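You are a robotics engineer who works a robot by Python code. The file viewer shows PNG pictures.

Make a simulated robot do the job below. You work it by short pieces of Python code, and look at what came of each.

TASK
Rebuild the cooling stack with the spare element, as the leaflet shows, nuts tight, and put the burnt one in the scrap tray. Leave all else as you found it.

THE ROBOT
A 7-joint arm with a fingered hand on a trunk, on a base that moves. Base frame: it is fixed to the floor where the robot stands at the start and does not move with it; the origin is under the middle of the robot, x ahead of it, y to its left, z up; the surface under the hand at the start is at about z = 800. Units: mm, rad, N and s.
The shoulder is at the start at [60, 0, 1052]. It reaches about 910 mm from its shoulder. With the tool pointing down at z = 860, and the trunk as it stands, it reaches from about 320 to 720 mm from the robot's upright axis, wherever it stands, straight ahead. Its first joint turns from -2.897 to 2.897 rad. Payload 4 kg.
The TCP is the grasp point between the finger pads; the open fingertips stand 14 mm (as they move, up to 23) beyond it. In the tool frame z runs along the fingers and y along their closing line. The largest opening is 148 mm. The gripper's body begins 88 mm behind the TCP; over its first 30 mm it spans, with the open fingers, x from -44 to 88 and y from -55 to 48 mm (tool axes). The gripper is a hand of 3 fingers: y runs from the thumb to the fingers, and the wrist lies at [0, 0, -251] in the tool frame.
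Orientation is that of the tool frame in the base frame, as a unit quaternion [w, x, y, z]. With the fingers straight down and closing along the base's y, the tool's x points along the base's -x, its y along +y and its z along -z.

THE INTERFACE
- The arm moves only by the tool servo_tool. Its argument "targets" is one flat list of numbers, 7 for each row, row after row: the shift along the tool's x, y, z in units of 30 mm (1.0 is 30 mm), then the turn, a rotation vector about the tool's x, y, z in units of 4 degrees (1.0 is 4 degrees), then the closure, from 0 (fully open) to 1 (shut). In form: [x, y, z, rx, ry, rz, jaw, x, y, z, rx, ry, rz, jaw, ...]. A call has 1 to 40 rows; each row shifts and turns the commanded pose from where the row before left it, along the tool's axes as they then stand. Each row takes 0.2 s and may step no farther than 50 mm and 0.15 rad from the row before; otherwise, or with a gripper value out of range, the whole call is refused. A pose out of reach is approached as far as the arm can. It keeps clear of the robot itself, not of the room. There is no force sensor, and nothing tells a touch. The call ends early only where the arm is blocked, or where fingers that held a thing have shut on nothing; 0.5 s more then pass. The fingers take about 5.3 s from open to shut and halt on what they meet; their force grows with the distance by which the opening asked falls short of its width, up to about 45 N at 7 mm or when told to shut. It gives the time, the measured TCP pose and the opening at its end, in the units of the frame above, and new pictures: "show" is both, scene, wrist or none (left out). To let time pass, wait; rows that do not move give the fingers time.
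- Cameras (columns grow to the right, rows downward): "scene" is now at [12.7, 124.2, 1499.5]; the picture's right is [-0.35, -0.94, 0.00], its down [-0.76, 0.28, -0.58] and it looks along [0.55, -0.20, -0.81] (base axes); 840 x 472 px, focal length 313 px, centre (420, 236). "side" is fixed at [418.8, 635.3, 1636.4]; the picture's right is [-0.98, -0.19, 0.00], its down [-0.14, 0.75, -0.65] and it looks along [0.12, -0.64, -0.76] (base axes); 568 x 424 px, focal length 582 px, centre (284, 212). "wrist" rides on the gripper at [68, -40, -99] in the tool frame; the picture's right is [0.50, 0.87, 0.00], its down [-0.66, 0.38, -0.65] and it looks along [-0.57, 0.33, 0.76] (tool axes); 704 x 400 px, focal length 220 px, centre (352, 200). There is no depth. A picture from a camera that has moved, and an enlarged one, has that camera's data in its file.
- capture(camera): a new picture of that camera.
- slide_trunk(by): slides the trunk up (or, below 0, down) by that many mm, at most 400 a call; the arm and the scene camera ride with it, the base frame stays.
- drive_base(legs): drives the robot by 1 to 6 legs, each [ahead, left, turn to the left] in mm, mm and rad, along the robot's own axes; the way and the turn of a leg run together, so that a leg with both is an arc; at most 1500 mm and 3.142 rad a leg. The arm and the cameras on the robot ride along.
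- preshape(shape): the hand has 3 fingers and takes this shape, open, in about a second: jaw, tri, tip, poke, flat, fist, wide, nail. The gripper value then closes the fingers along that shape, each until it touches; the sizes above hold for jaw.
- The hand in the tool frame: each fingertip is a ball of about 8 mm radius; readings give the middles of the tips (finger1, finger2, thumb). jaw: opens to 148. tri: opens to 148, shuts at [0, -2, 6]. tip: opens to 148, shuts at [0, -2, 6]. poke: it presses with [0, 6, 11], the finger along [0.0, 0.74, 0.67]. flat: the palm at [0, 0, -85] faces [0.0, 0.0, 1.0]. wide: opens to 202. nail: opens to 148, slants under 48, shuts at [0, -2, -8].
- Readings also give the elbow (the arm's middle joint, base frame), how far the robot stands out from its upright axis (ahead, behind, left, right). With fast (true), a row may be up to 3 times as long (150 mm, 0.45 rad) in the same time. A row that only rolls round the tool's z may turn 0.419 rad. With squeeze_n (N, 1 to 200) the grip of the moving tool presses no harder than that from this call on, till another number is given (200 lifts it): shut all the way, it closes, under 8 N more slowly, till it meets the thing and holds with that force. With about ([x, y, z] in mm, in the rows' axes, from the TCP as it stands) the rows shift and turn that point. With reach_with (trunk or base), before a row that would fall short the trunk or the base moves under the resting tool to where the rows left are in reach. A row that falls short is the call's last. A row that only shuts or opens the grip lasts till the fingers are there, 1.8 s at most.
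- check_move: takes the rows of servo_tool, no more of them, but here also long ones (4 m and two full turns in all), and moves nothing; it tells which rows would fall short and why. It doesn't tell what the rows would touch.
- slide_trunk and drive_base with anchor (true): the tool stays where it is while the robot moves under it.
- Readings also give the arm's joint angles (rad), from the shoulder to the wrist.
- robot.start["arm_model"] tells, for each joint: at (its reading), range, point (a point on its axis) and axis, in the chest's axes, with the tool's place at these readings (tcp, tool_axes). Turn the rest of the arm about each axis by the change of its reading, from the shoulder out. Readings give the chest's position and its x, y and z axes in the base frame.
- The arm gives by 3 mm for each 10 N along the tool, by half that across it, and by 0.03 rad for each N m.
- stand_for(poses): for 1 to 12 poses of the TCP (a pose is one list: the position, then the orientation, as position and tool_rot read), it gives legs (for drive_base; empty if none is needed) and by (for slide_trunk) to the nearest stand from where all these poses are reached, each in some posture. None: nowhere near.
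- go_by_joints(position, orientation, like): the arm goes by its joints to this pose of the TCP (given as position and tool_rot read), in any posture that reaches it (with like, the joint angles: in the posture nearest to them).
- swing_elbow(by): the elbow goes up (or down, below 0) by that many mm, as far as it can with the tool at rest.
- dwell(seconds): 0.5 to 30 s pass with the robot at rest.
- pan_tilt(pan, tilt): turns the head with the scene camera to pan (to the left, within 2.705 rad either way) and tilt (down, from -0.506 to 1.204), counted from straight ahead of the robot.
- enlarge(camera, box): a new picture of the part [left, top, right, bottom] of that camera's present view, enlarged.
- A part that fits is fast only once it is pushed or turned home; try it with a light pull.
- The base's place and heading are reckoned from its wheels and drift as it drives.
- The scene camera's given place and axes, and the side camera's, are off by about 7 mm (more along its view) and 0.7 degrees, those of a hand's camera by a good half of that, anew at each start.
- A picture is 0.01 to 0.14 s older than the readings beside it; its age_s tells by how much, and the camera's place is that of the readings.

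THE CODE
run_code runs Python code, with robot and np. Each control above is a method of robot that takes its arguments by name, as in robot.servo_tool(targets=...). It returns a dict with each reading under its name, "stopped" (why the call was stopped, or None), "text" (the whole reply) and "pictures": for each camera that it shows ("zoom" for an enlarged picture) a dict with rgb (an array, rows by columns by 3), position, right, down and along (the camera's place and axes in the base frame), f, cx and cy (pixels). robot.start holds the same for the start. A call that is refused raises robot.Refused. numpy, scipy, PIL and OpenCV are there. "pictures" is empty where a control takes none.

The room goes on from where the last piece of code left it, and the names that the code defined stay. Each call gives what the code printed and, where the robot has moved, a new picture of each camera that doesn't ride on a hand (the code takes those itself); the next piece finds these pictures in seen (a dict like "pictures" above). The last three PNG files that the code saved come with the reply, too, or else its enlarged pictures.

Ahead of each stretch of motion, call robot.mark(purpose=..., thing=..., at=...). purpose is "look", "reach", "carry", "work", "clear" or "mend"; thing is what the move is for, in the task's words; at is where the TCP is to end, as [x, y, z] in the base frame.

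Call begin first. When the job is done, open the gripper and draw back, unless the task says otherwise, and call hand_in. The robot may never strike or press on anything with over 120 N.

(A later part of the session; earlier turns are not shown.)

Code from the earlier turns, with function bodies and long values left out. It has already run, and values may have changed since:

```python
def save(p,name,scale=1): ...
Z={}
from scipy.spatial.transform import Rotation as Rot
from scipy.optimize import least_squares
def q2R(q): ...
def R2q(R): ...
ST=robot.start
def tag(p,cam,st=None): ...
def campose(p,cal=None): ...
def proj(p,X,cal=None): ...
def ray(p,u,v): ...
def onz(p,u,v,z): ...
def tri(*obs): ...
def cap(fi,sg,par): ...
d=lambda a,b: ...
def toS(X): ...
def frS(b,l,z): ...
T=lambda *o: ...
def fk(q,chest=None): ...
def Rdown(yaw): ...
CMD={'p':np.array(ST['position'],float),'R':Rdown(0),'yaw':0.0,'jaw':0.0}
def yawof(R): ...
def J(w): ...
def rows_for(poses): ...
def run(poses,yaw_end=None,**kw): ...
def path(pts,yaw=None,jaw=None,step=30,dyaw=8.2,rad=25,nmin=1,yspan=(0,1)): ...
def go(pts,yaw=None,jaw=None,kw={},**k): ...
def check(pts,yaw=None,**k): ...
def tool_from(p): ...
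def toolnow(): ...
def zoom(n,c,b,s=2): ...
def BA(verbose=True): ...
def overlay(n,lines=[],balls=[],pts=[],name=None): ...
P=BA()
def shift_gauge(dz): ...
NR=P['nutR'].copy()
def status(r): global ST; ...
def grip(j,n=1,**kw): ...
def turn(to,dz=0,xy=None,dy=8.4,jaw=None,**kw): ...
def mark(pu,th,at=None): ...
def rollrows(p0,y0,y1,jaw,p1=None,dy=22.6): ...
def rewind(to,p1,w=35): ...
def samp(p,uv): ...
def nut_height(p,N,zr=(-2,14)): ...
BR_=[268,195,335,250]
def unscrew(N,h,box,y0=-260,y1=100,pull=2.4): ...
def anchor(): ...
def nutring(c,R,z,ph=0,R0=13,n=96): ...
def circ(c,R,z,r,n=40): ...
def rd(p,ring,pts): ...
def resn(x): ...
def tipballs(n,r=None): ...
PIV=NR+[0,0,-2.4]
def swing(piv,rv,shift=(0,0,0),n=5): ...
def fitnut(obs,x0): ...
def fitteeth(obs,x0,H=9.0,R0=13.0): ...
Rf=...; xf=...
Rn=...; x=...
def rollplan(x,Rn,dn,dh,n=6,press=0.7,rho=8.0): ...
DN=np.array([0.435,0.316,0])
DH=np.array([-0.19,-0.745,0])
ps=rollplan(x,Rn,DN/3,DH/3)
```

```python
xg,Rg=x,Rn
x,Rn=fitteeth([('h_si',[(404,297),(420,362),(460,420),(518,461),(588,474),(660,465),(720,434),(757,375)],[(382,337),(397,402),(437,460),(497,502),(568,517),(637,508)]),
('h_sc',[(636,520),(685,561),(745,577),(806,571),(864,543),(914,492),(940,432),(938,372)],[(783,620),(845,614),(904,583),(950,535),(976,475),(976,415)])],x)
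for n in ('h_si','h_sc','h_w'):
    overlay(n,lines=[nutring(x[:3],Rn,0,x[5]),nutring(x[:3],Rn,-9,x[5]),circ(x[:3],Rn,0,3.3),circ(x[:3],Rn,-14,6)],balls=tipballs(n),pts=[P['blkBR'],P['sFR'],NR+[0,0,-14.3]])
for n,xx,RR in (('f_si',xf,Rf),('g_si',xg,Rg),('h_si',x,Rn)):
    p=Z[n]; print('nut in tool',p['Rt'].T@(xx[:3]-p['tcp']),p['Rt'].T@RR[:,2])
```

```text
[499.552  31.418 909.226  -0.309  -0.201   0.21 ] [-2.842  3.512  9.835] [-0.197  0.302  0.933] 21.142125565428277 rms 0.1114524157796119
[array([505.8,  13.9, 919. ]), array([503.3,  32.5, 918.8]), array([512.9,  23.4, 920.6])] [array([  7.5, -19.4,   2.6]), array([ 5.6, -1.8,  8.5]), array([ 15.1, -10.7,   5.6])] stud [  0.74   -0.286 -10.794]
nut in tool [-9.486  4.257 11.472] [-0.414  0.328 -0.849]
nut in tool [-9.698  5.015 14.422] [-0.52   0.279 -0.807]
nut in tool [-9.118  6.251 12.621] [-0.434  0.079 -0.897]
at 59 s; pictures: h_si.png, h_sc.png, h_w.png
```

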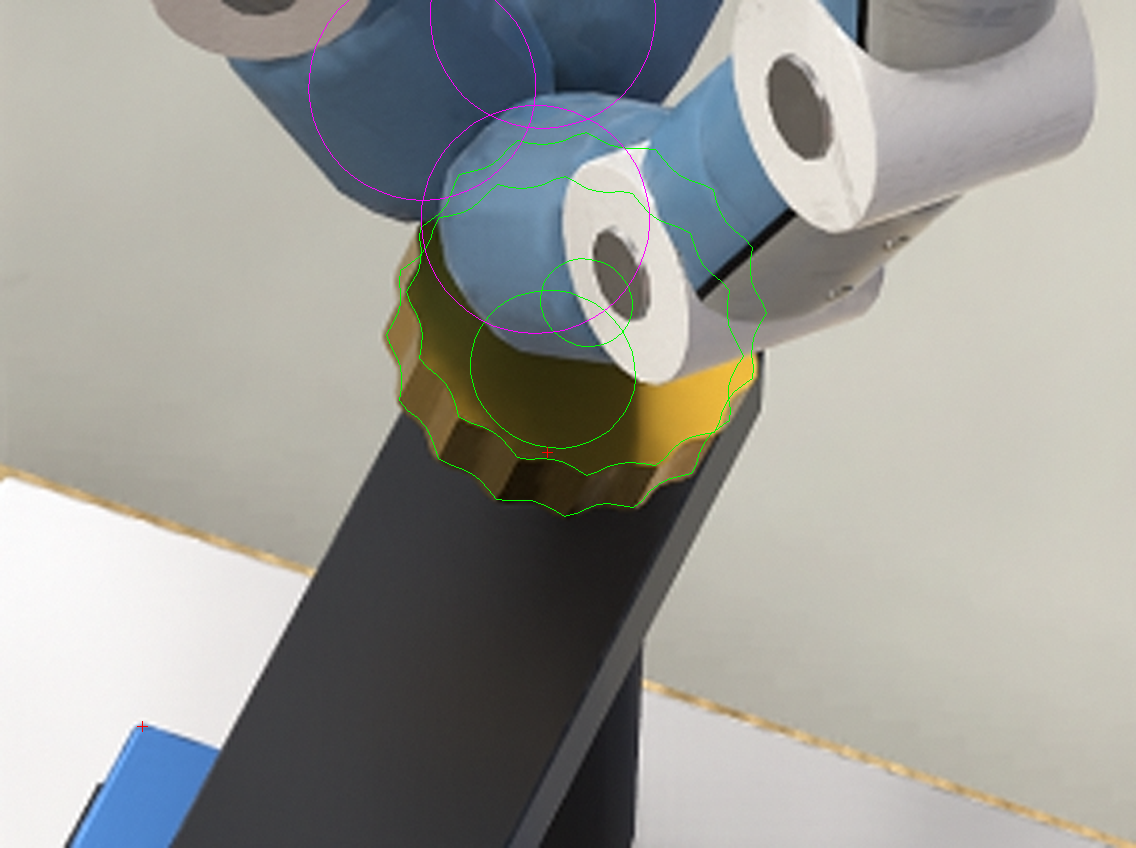

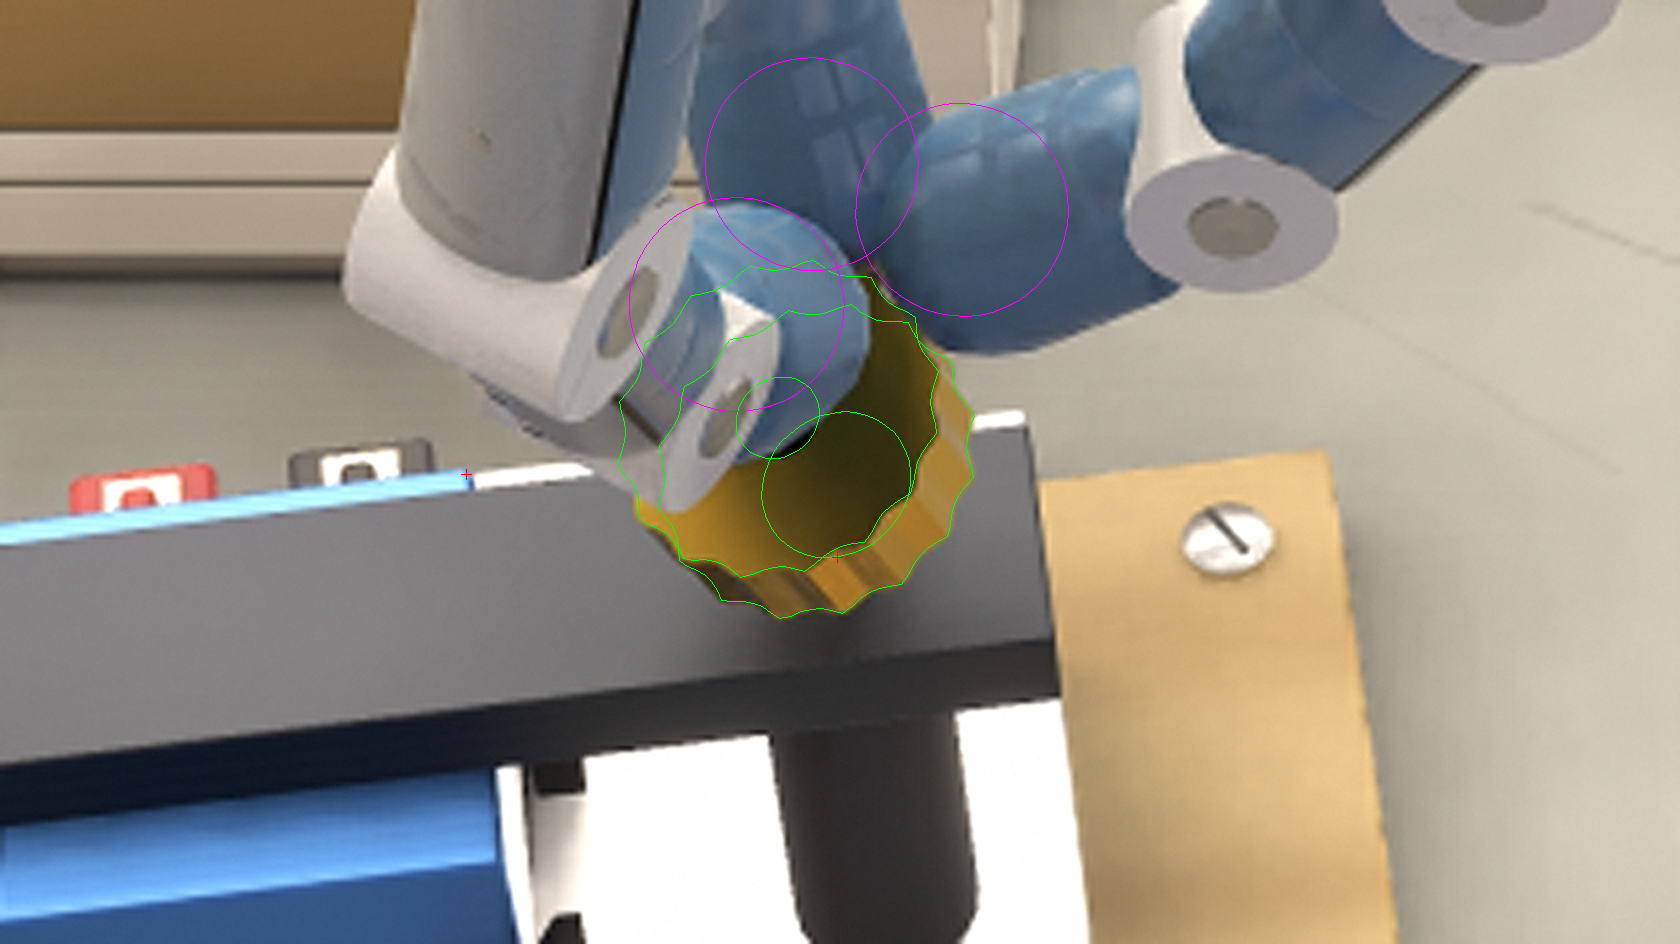

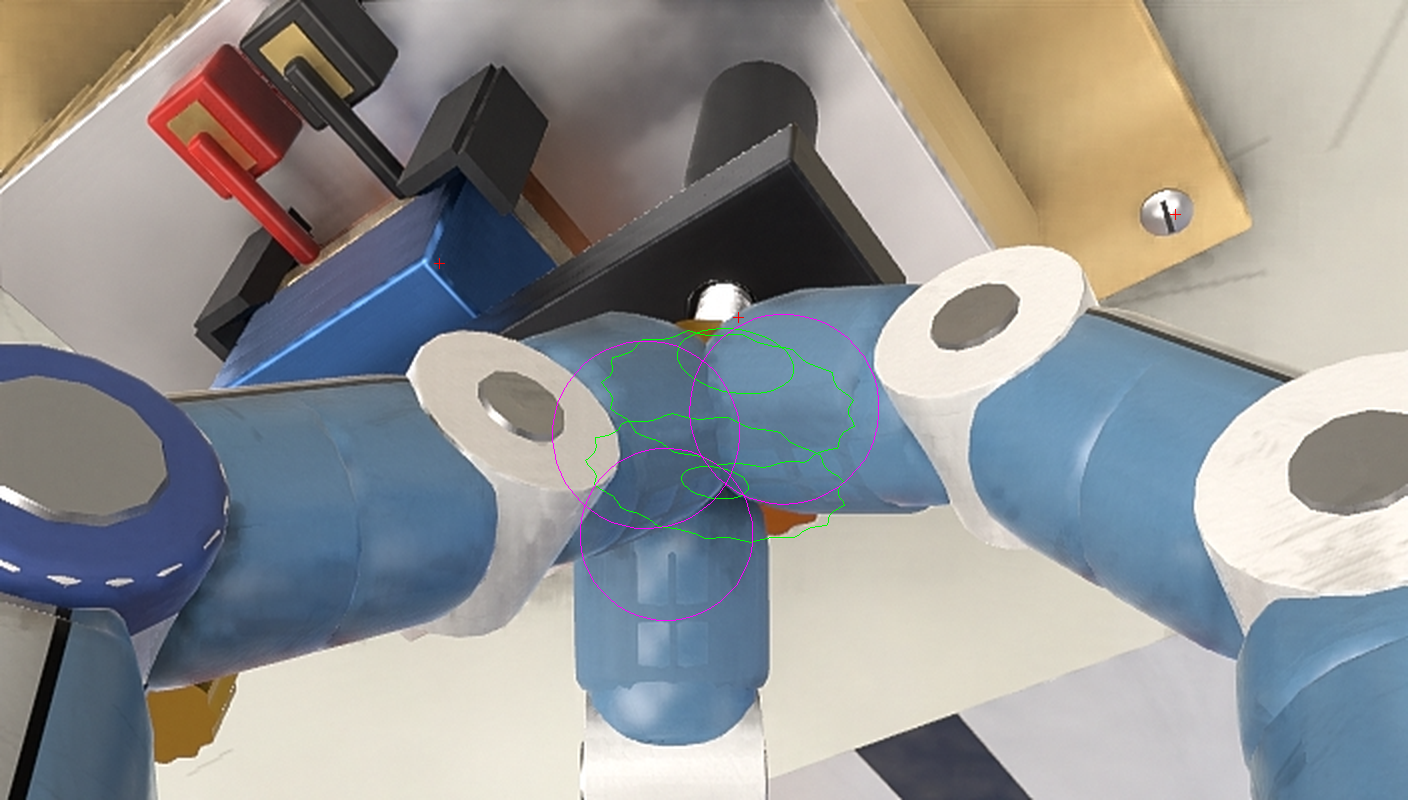

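```python
anchor()
dh=Rot.from_matrix(Rdown(100)@CMD['R'].T).as_rotvec()
ps=rollplan(x,Rn,-np.r_[x[3:5],0],dh,n=7,press=0.7)
ps=[(p-[0,0,2.0*(k+1)/7],R,j) for k,(p,R,j) in enumerate(ps)]
mark('mend','right nut',ps[-1][0]); run(ps,100)
zoom('i_w','wrist',[290,115,415,235]); zoom('i_si','side',[280,208,325,245]); zoom('i_sc','scene',[378,205,402,228])
for n in ('i_si','i_sc'): overlay(n,lines=[circ(NR,np.eye(3),4,13),circ(NR,np.eye(3),-5,13)])
```

```text
ball [503.3  32.5 918.8] -> [506.   29.8 918. ] A [4.3 1.6 8.5]
t 61.0 pos [507.8  19.2 921.5] err [-1.8 -0.6  2.1] roterr [ 0.25  0.23 -0.11] w 0.0 tip r [7.1 7.4 5. ] z [4.8 5.5 6.2] q7 -2.73 stop stopped in row 7: the held thing left the tool; the commanded pose is now the measured one
time_s: 61.0
position: [508.0, 20.4, 920.7]
tool_rot: [0.0, 0.765, -0.644, -0.001]
grip_width: 0.0
shape: jaw
fingertips: [[5.5, 4.5, 4.8], [-5.6, 4.9, 5.5], [-0.1, -5.0, 6.2]]
joint angles: [0.735, 0.679, 1.065, 1.813, -0.674, 1.066, -2.73]
elbow: [248.9, -126.6, 1302.0]
joints allow a turn about the tool's z of: [6.283, -0.524]
trunk travel left (down, up): [-487.0, 103.0]
robot x, y, heading: [3.2, -1.2, -0.003]
stands out: [581.0, 285.0, 315.0, 261.0]
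chest position: [0.6, 0.1, 1052.2]
chest axes: [[1.0, -0.0001, -0.0001], [0.0001, 1.0, 0.0], [0.0001, 0.0, 1.0]]
head pan, tilt: [-0.354, 0.949]
stopped in row 7: the held thing left the tool; the commanded pose is now the measured one
at 61 s; pictures: scene, side, i_w.png, i_si.png, i_sc.png
```

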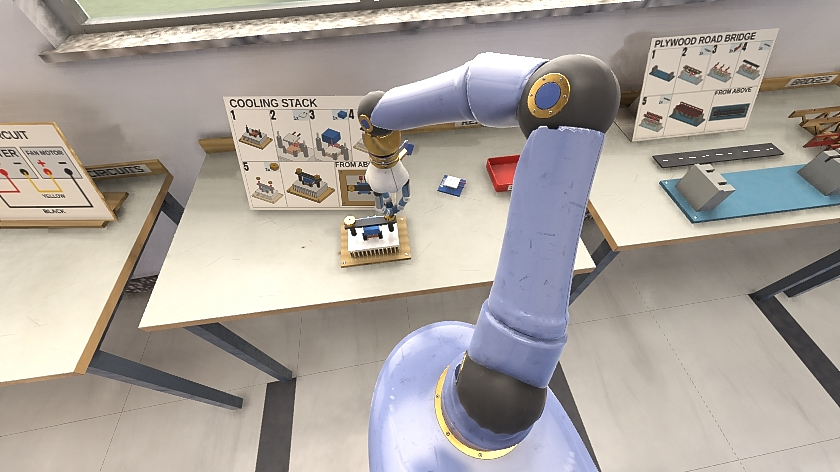

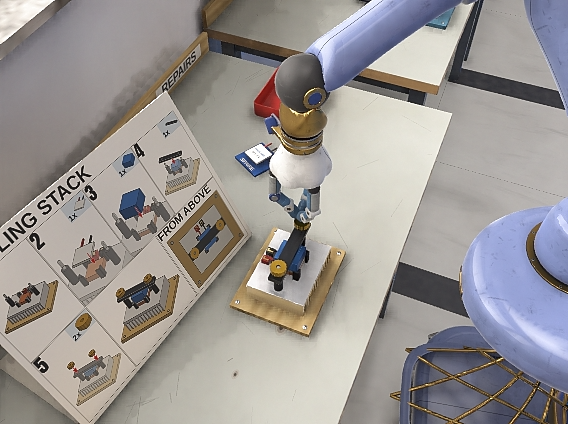

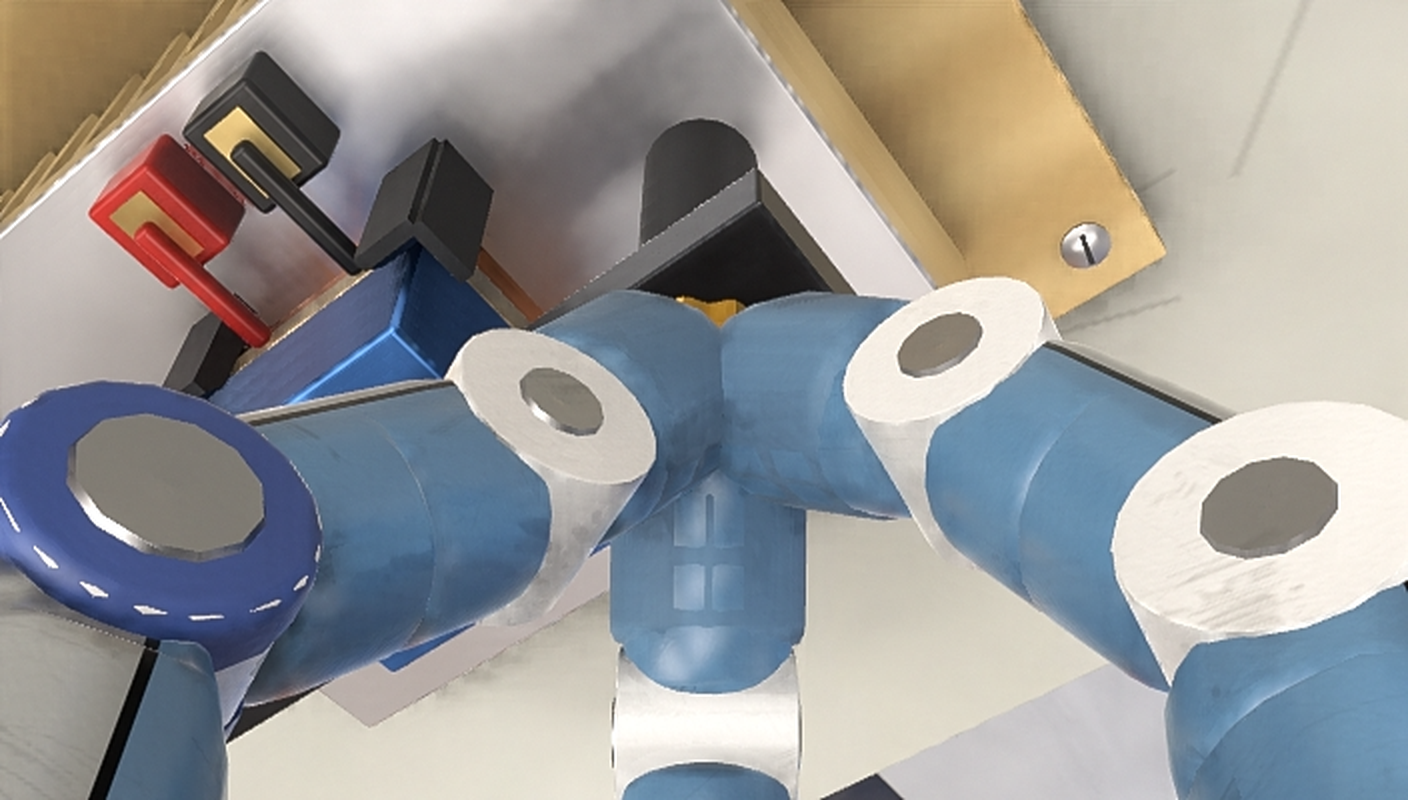

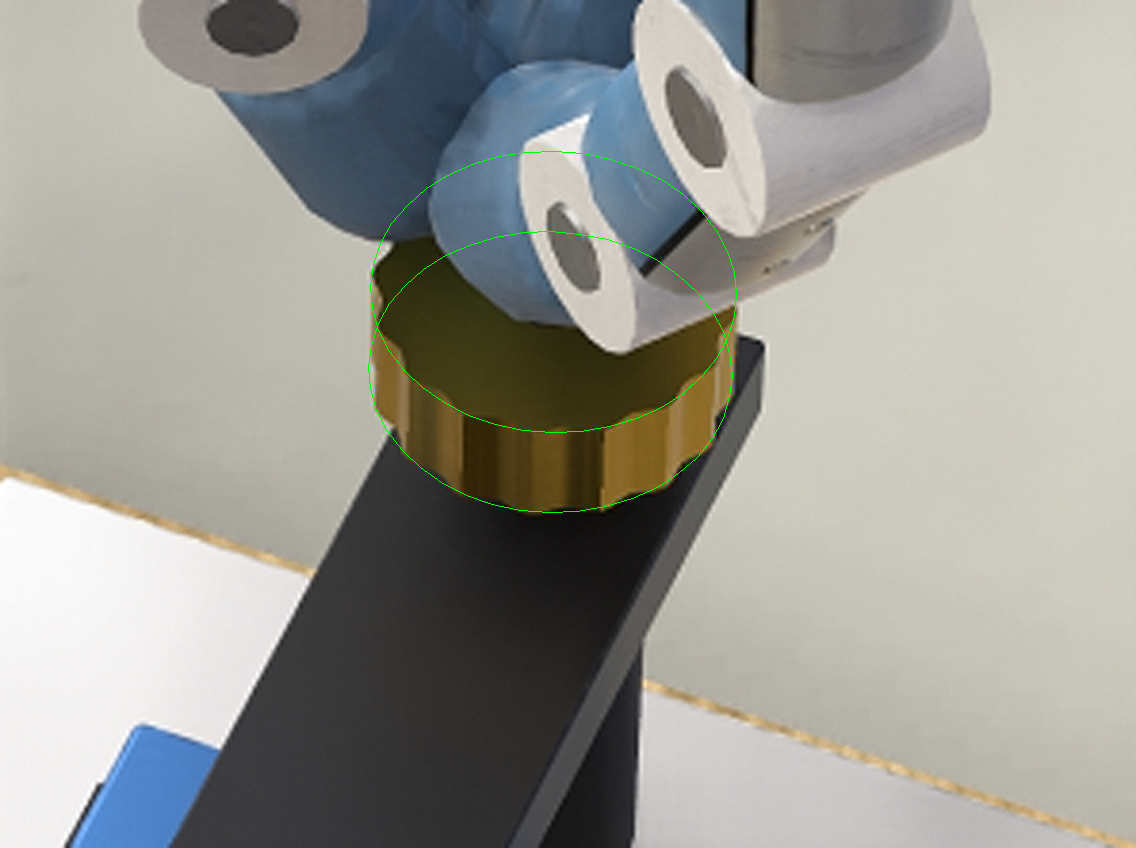

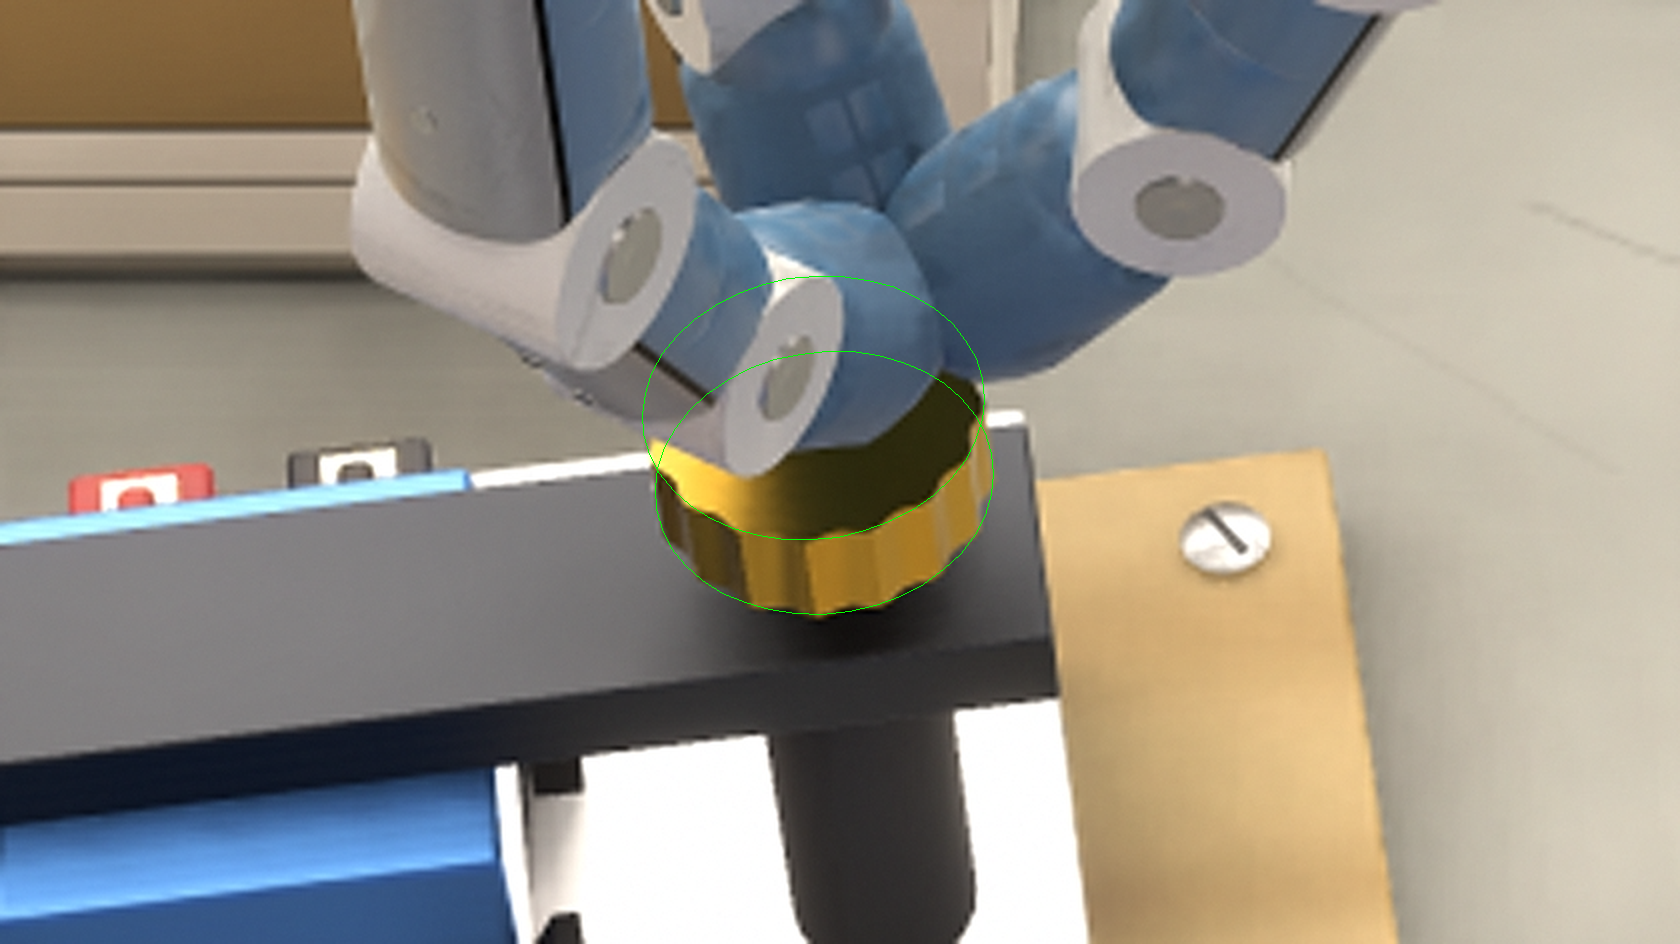

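```python
def anchor(rot=False):
    p,R=toolnow(); CMD['p']=p.copy()
    if rot: CMD['R']=R.copy()
anchor(True)
tg=NR+[0,0,4+1.4]
mark('mend','right nut',tg)
p0=CMD['p'].copy(); p1=NR+[0,0,23]
ps=[(p0+(p1-p0)*k/7,Rdown(100-4*k),J(38)) for k in range(1,8)]+[(p1+(tg-p1)*k/4,Rdown(72-4*k),J(38)) for k in range(1,5)]
run(ps,56)
zoom('j_w','wrist',[270,130,435,250]); zoom('j_si','side',BR_)
for n in ('j_si','j_w'): overlay(n,lines=[circ(NR,np.eye(3),4,13),circ(NR,np.eye(3),4,3.3),circ(NR,np.eye(3),-5,13)],balls=tipballs(n),pts=[P[k] for k in P])
```

```text
t 63.6 pos [503.1  29.4 905.8] err [ 0.7  1.5 -1.4] roterr [-0.03 -0.19  0.13] w 39.8 tip r [27.5 27.4 27.3] z [6.5 6.6 5. ] q7 -2.03 stop None
at 64 s; pictures: scene, side, j_si.png, j_w.png
```

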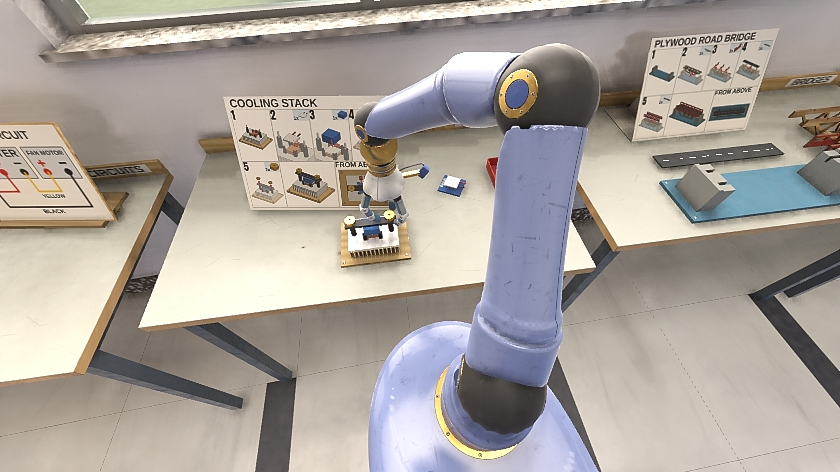

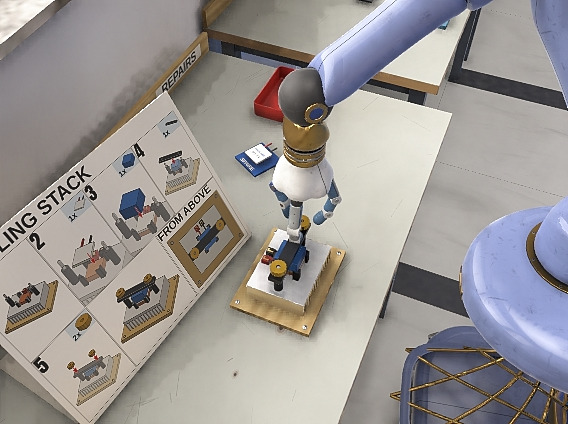

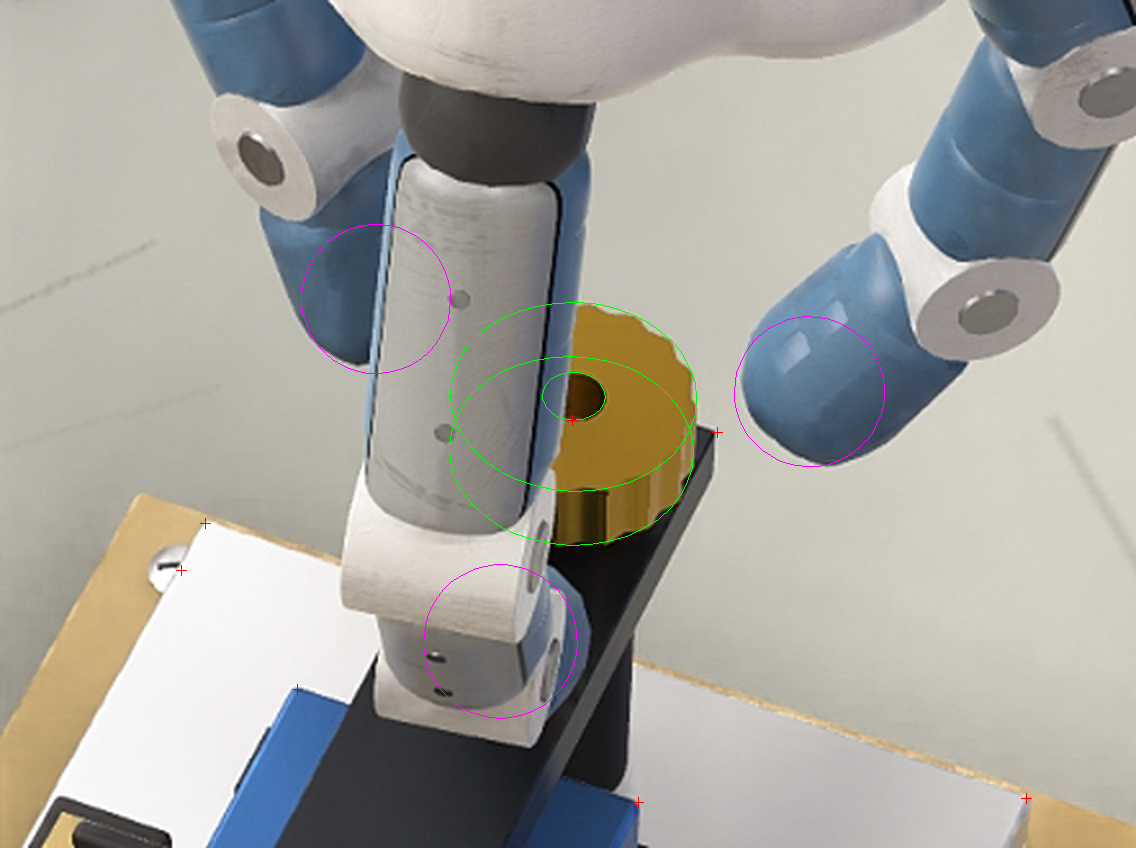

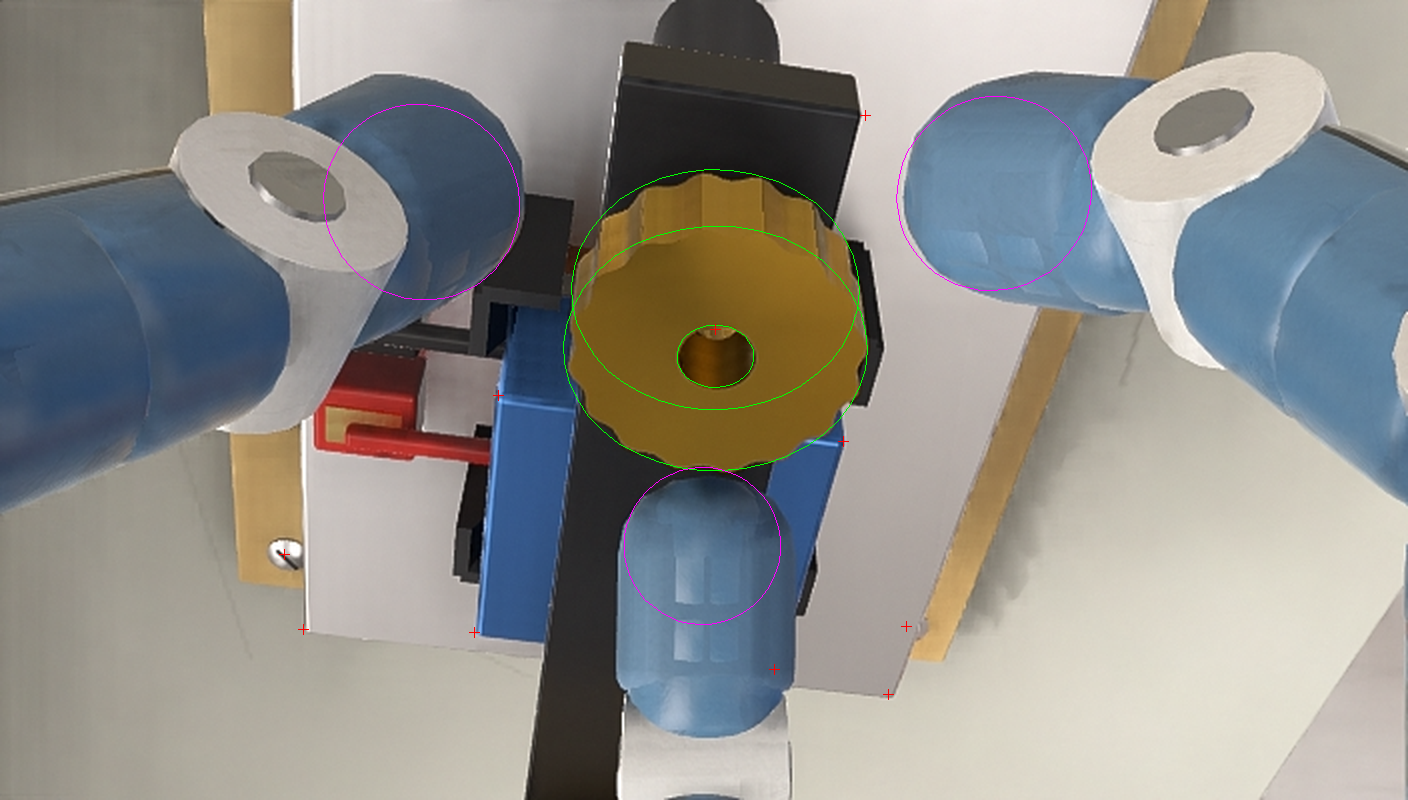

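```python
CMD['p']=CMD['p']+[0.5,1.4,-1.2]
run([(tg,CMD['R'],J(38)),(tg,CMD['R'],1),(tg,CMD['R'],1)],squeeze_n=5)
print(ST['fingertips'])
zoom('k0_w','wrist',[270,130,435,250])
turn(96,dz=2.5)
print(ST['fingertips'])
zoom('k_w','wrist',[270,130,435,250]); print(nut_height(zoom('k_si','side',BR_),NR))
```

```text
t 65.1 pos [503.   26.7 907.6] err [ 0.6 -1.2  0.4] roterr [-0.17 -0.23  0.19] w 21.4 tip r [18.  17.7 17.8] z [6.9 5.9 5.5] q7 -2.035 stop None
[[16.0, 8.3, 6.9], [-15.5, 8.5, 5.9], [0.3, -17.8, 5.5]]
t 66.6 pos [501.9  25.7 909.7] err [-0.5 -2.2 -0. ] roterr [-0.14 -0.1   0.09] w 20.4 tip r [17.3 18.5 19. ] z [6.3 6.5 6.6] q7 -2.641 stop None
[[14.1, 10.1, 6.3], [-15.2, 10.6, 6.5], [-0.3, -19.0, 6.6]]
[136.99   3.85   0.  ]
at 67 s; pictures: scene, side, k0_w.png, k_w.png, k_si.png
```

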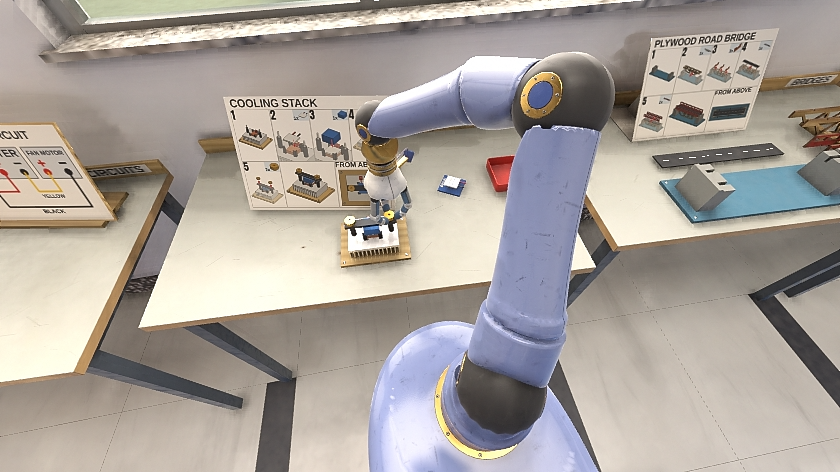

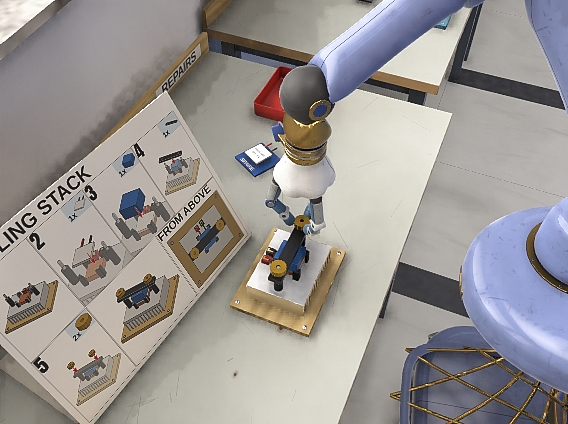

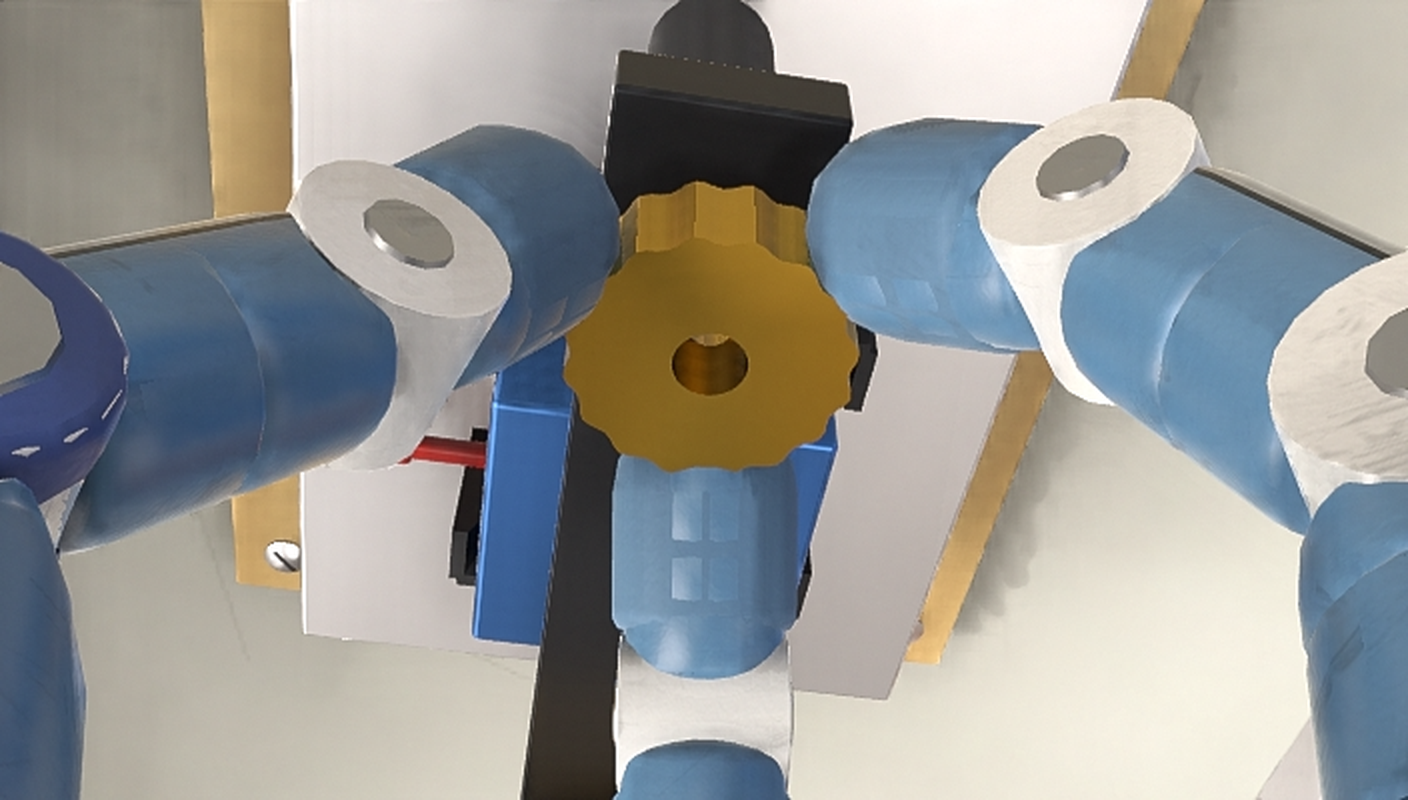

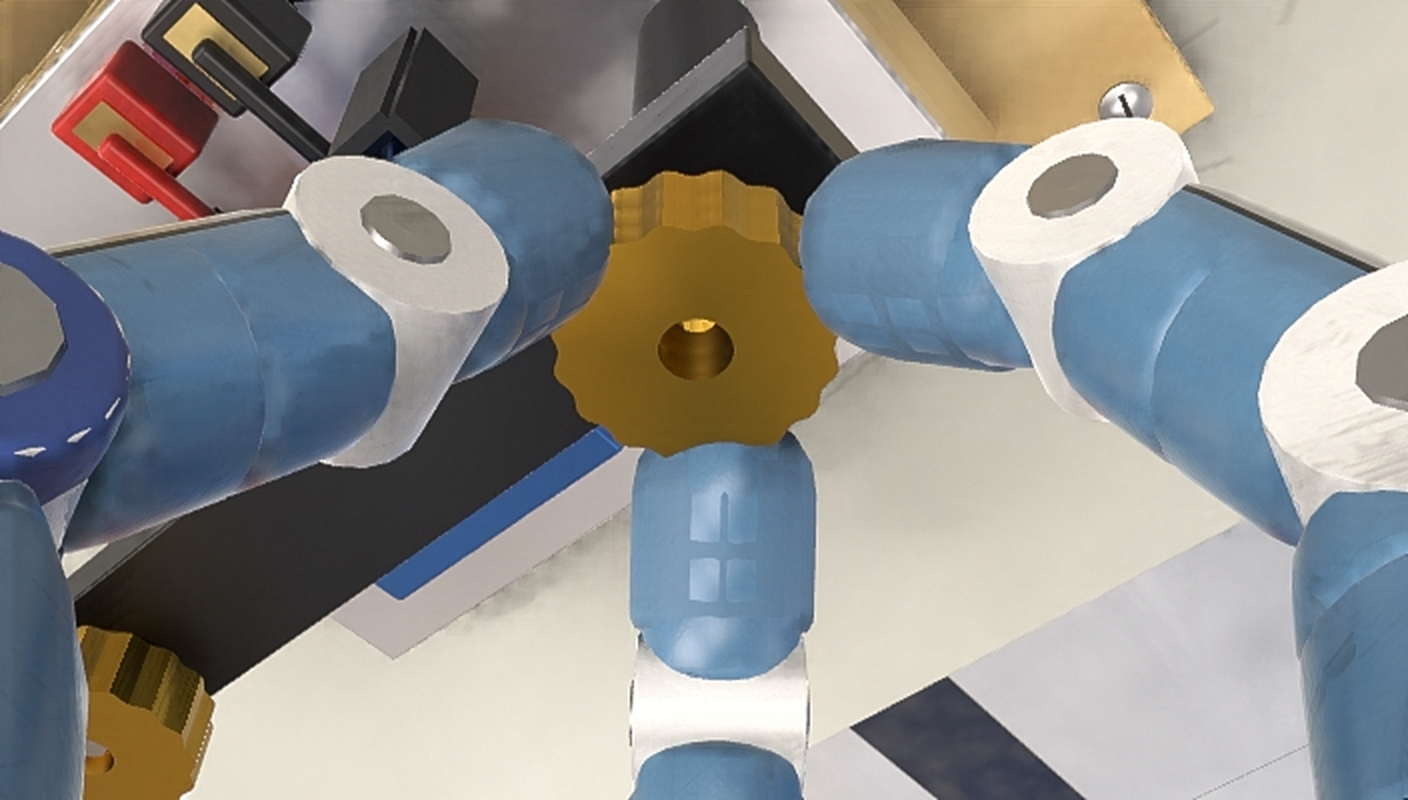

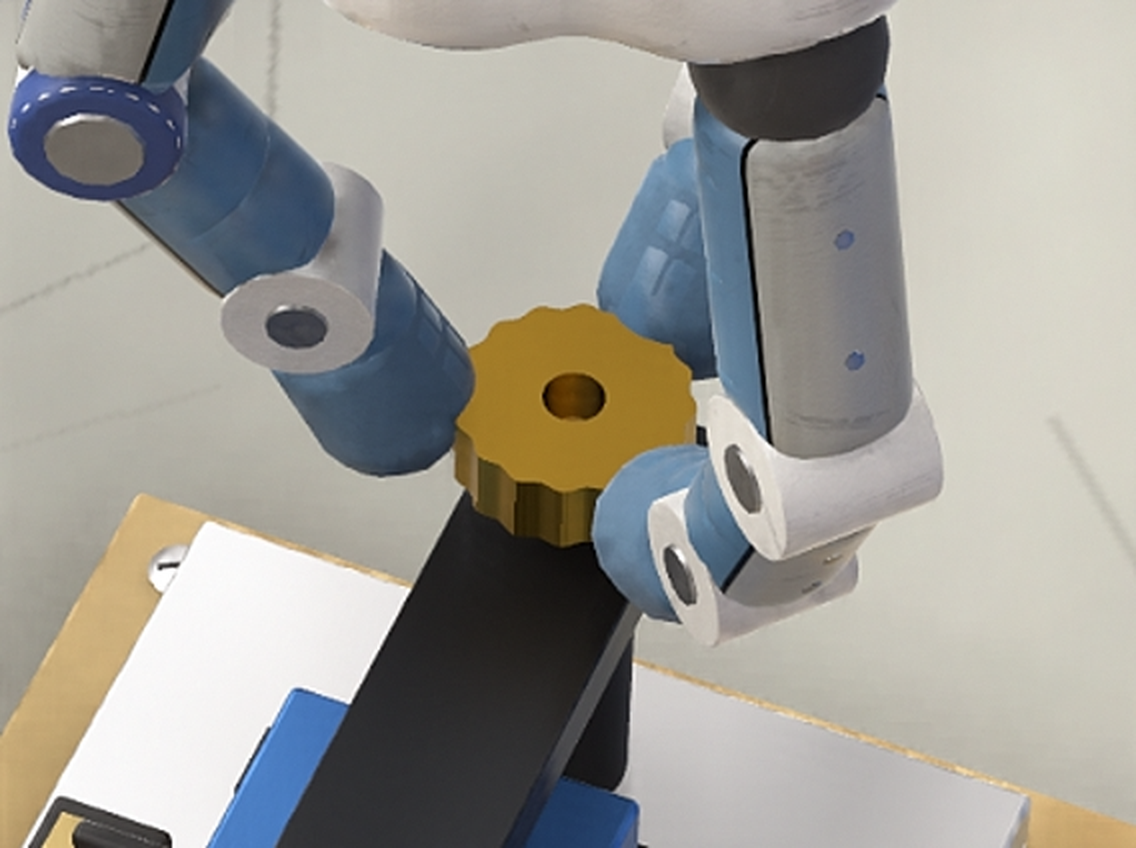

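```python
def intool(n,u,v,z):
    p=Z[n]; o,d_=ray(n,u,v); o=p['Rt'].T@(o-p['tcp']); d_=p['Rt'].T@d_; return o+d_*(z-o[2])/d_[2]
print([proj('k_w',Z['k_w']['tcp']+Z['k_w']['Rt']@np.array([0,0,z])) for z in (0,1.5,3)])
for n,u,v,z in [('j_w',715,358,0.0),('k0_w',710,365,1.4),('k_w',696,349,3.9)]: print(n,Z[n]['Rt']@intool(n,u,v,z))
mark('work','right nut',tg+[0,0,2])
rewind(-260,tg+[0,0.6,0])
zoom('k0_w','wrist',[270,130,435,250])
grip(1,1,squeeze_n=10)
for y1,dz in ((-140,1.6),(-20,0.5),(100,0.5)):
    run(rollrows(CMD['p'].copy(),CMD['yaw'],y1,1,CMD['p']+[0,0,dz]),y1)
    h=nut_height(zoom('k_si','side',BR_),NR); print(y1,h)
    if h[1]>3.85+(y1+260)/360+0.35: break
zoom('k_w','wrist',[270,130,435,250])
```

```text
[array([707.755, 370.658]), array([707.721, 360.27 ]), array([707.687, 350.066])]
j_w [-0.698 -1.324 -0.002]
k0_w [-0.177  0.449 -1.402]
k_w [ 0.513  1.034 -3.902]
t 71.3 pos [501.7  27.2 907.2] err [-0.7 -1.3  0. ] roterr [ 0.27 -0.32 -0.08] w 34.2 tip r [25.5 25.7 24.6] z [5.5 6.2 6.1] q7 2.859 stop None
t 72.5 pos [502.1  25.9 907.1] err [-0.3 -2.6 -0.1] roterr [ 0.18 -0.23  0.25] w 20.9 tip r [17.5 18.3 17.9] z [5.9 4.7 6.1] q7 2.855 stop None
t 74.2 pos [502.9  25.9 908.5] err [ 0.5 -2.6 -0.3] roterr [-0.26  0.09  0.02] w 21.6 tip r [15.7 15.6 19.7] z [5.3 4.1 5.8] q7 0.993 stop None
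-140 [134.46   3.8    0.  ]
t 75.9 pos [503.2  24.7 910. ] err [ 0.8 -3.8  0.8] roterr [ 0.07 -0.02 -0.06] w 20.9 tip r [20.4 16.6 14.9] z [6. 4. 4.] q7 -0.899 stop None
-20 [136.4   3.8   0. ]
t 77.7 pos [503.   26.  910.6] err [ 0.6 -2.5  0.8] roterr [ 0.11 -0.24  0.34] w 20.8 tip r [16.7 19.5 18.7] z [5.4 6.1 5.9] q7 -2.71 stop None
100 [135.43   3.85   0.  ]
at 78 s; pictures: scene, side, k0_w.png, k_si.png, k_w.png
```

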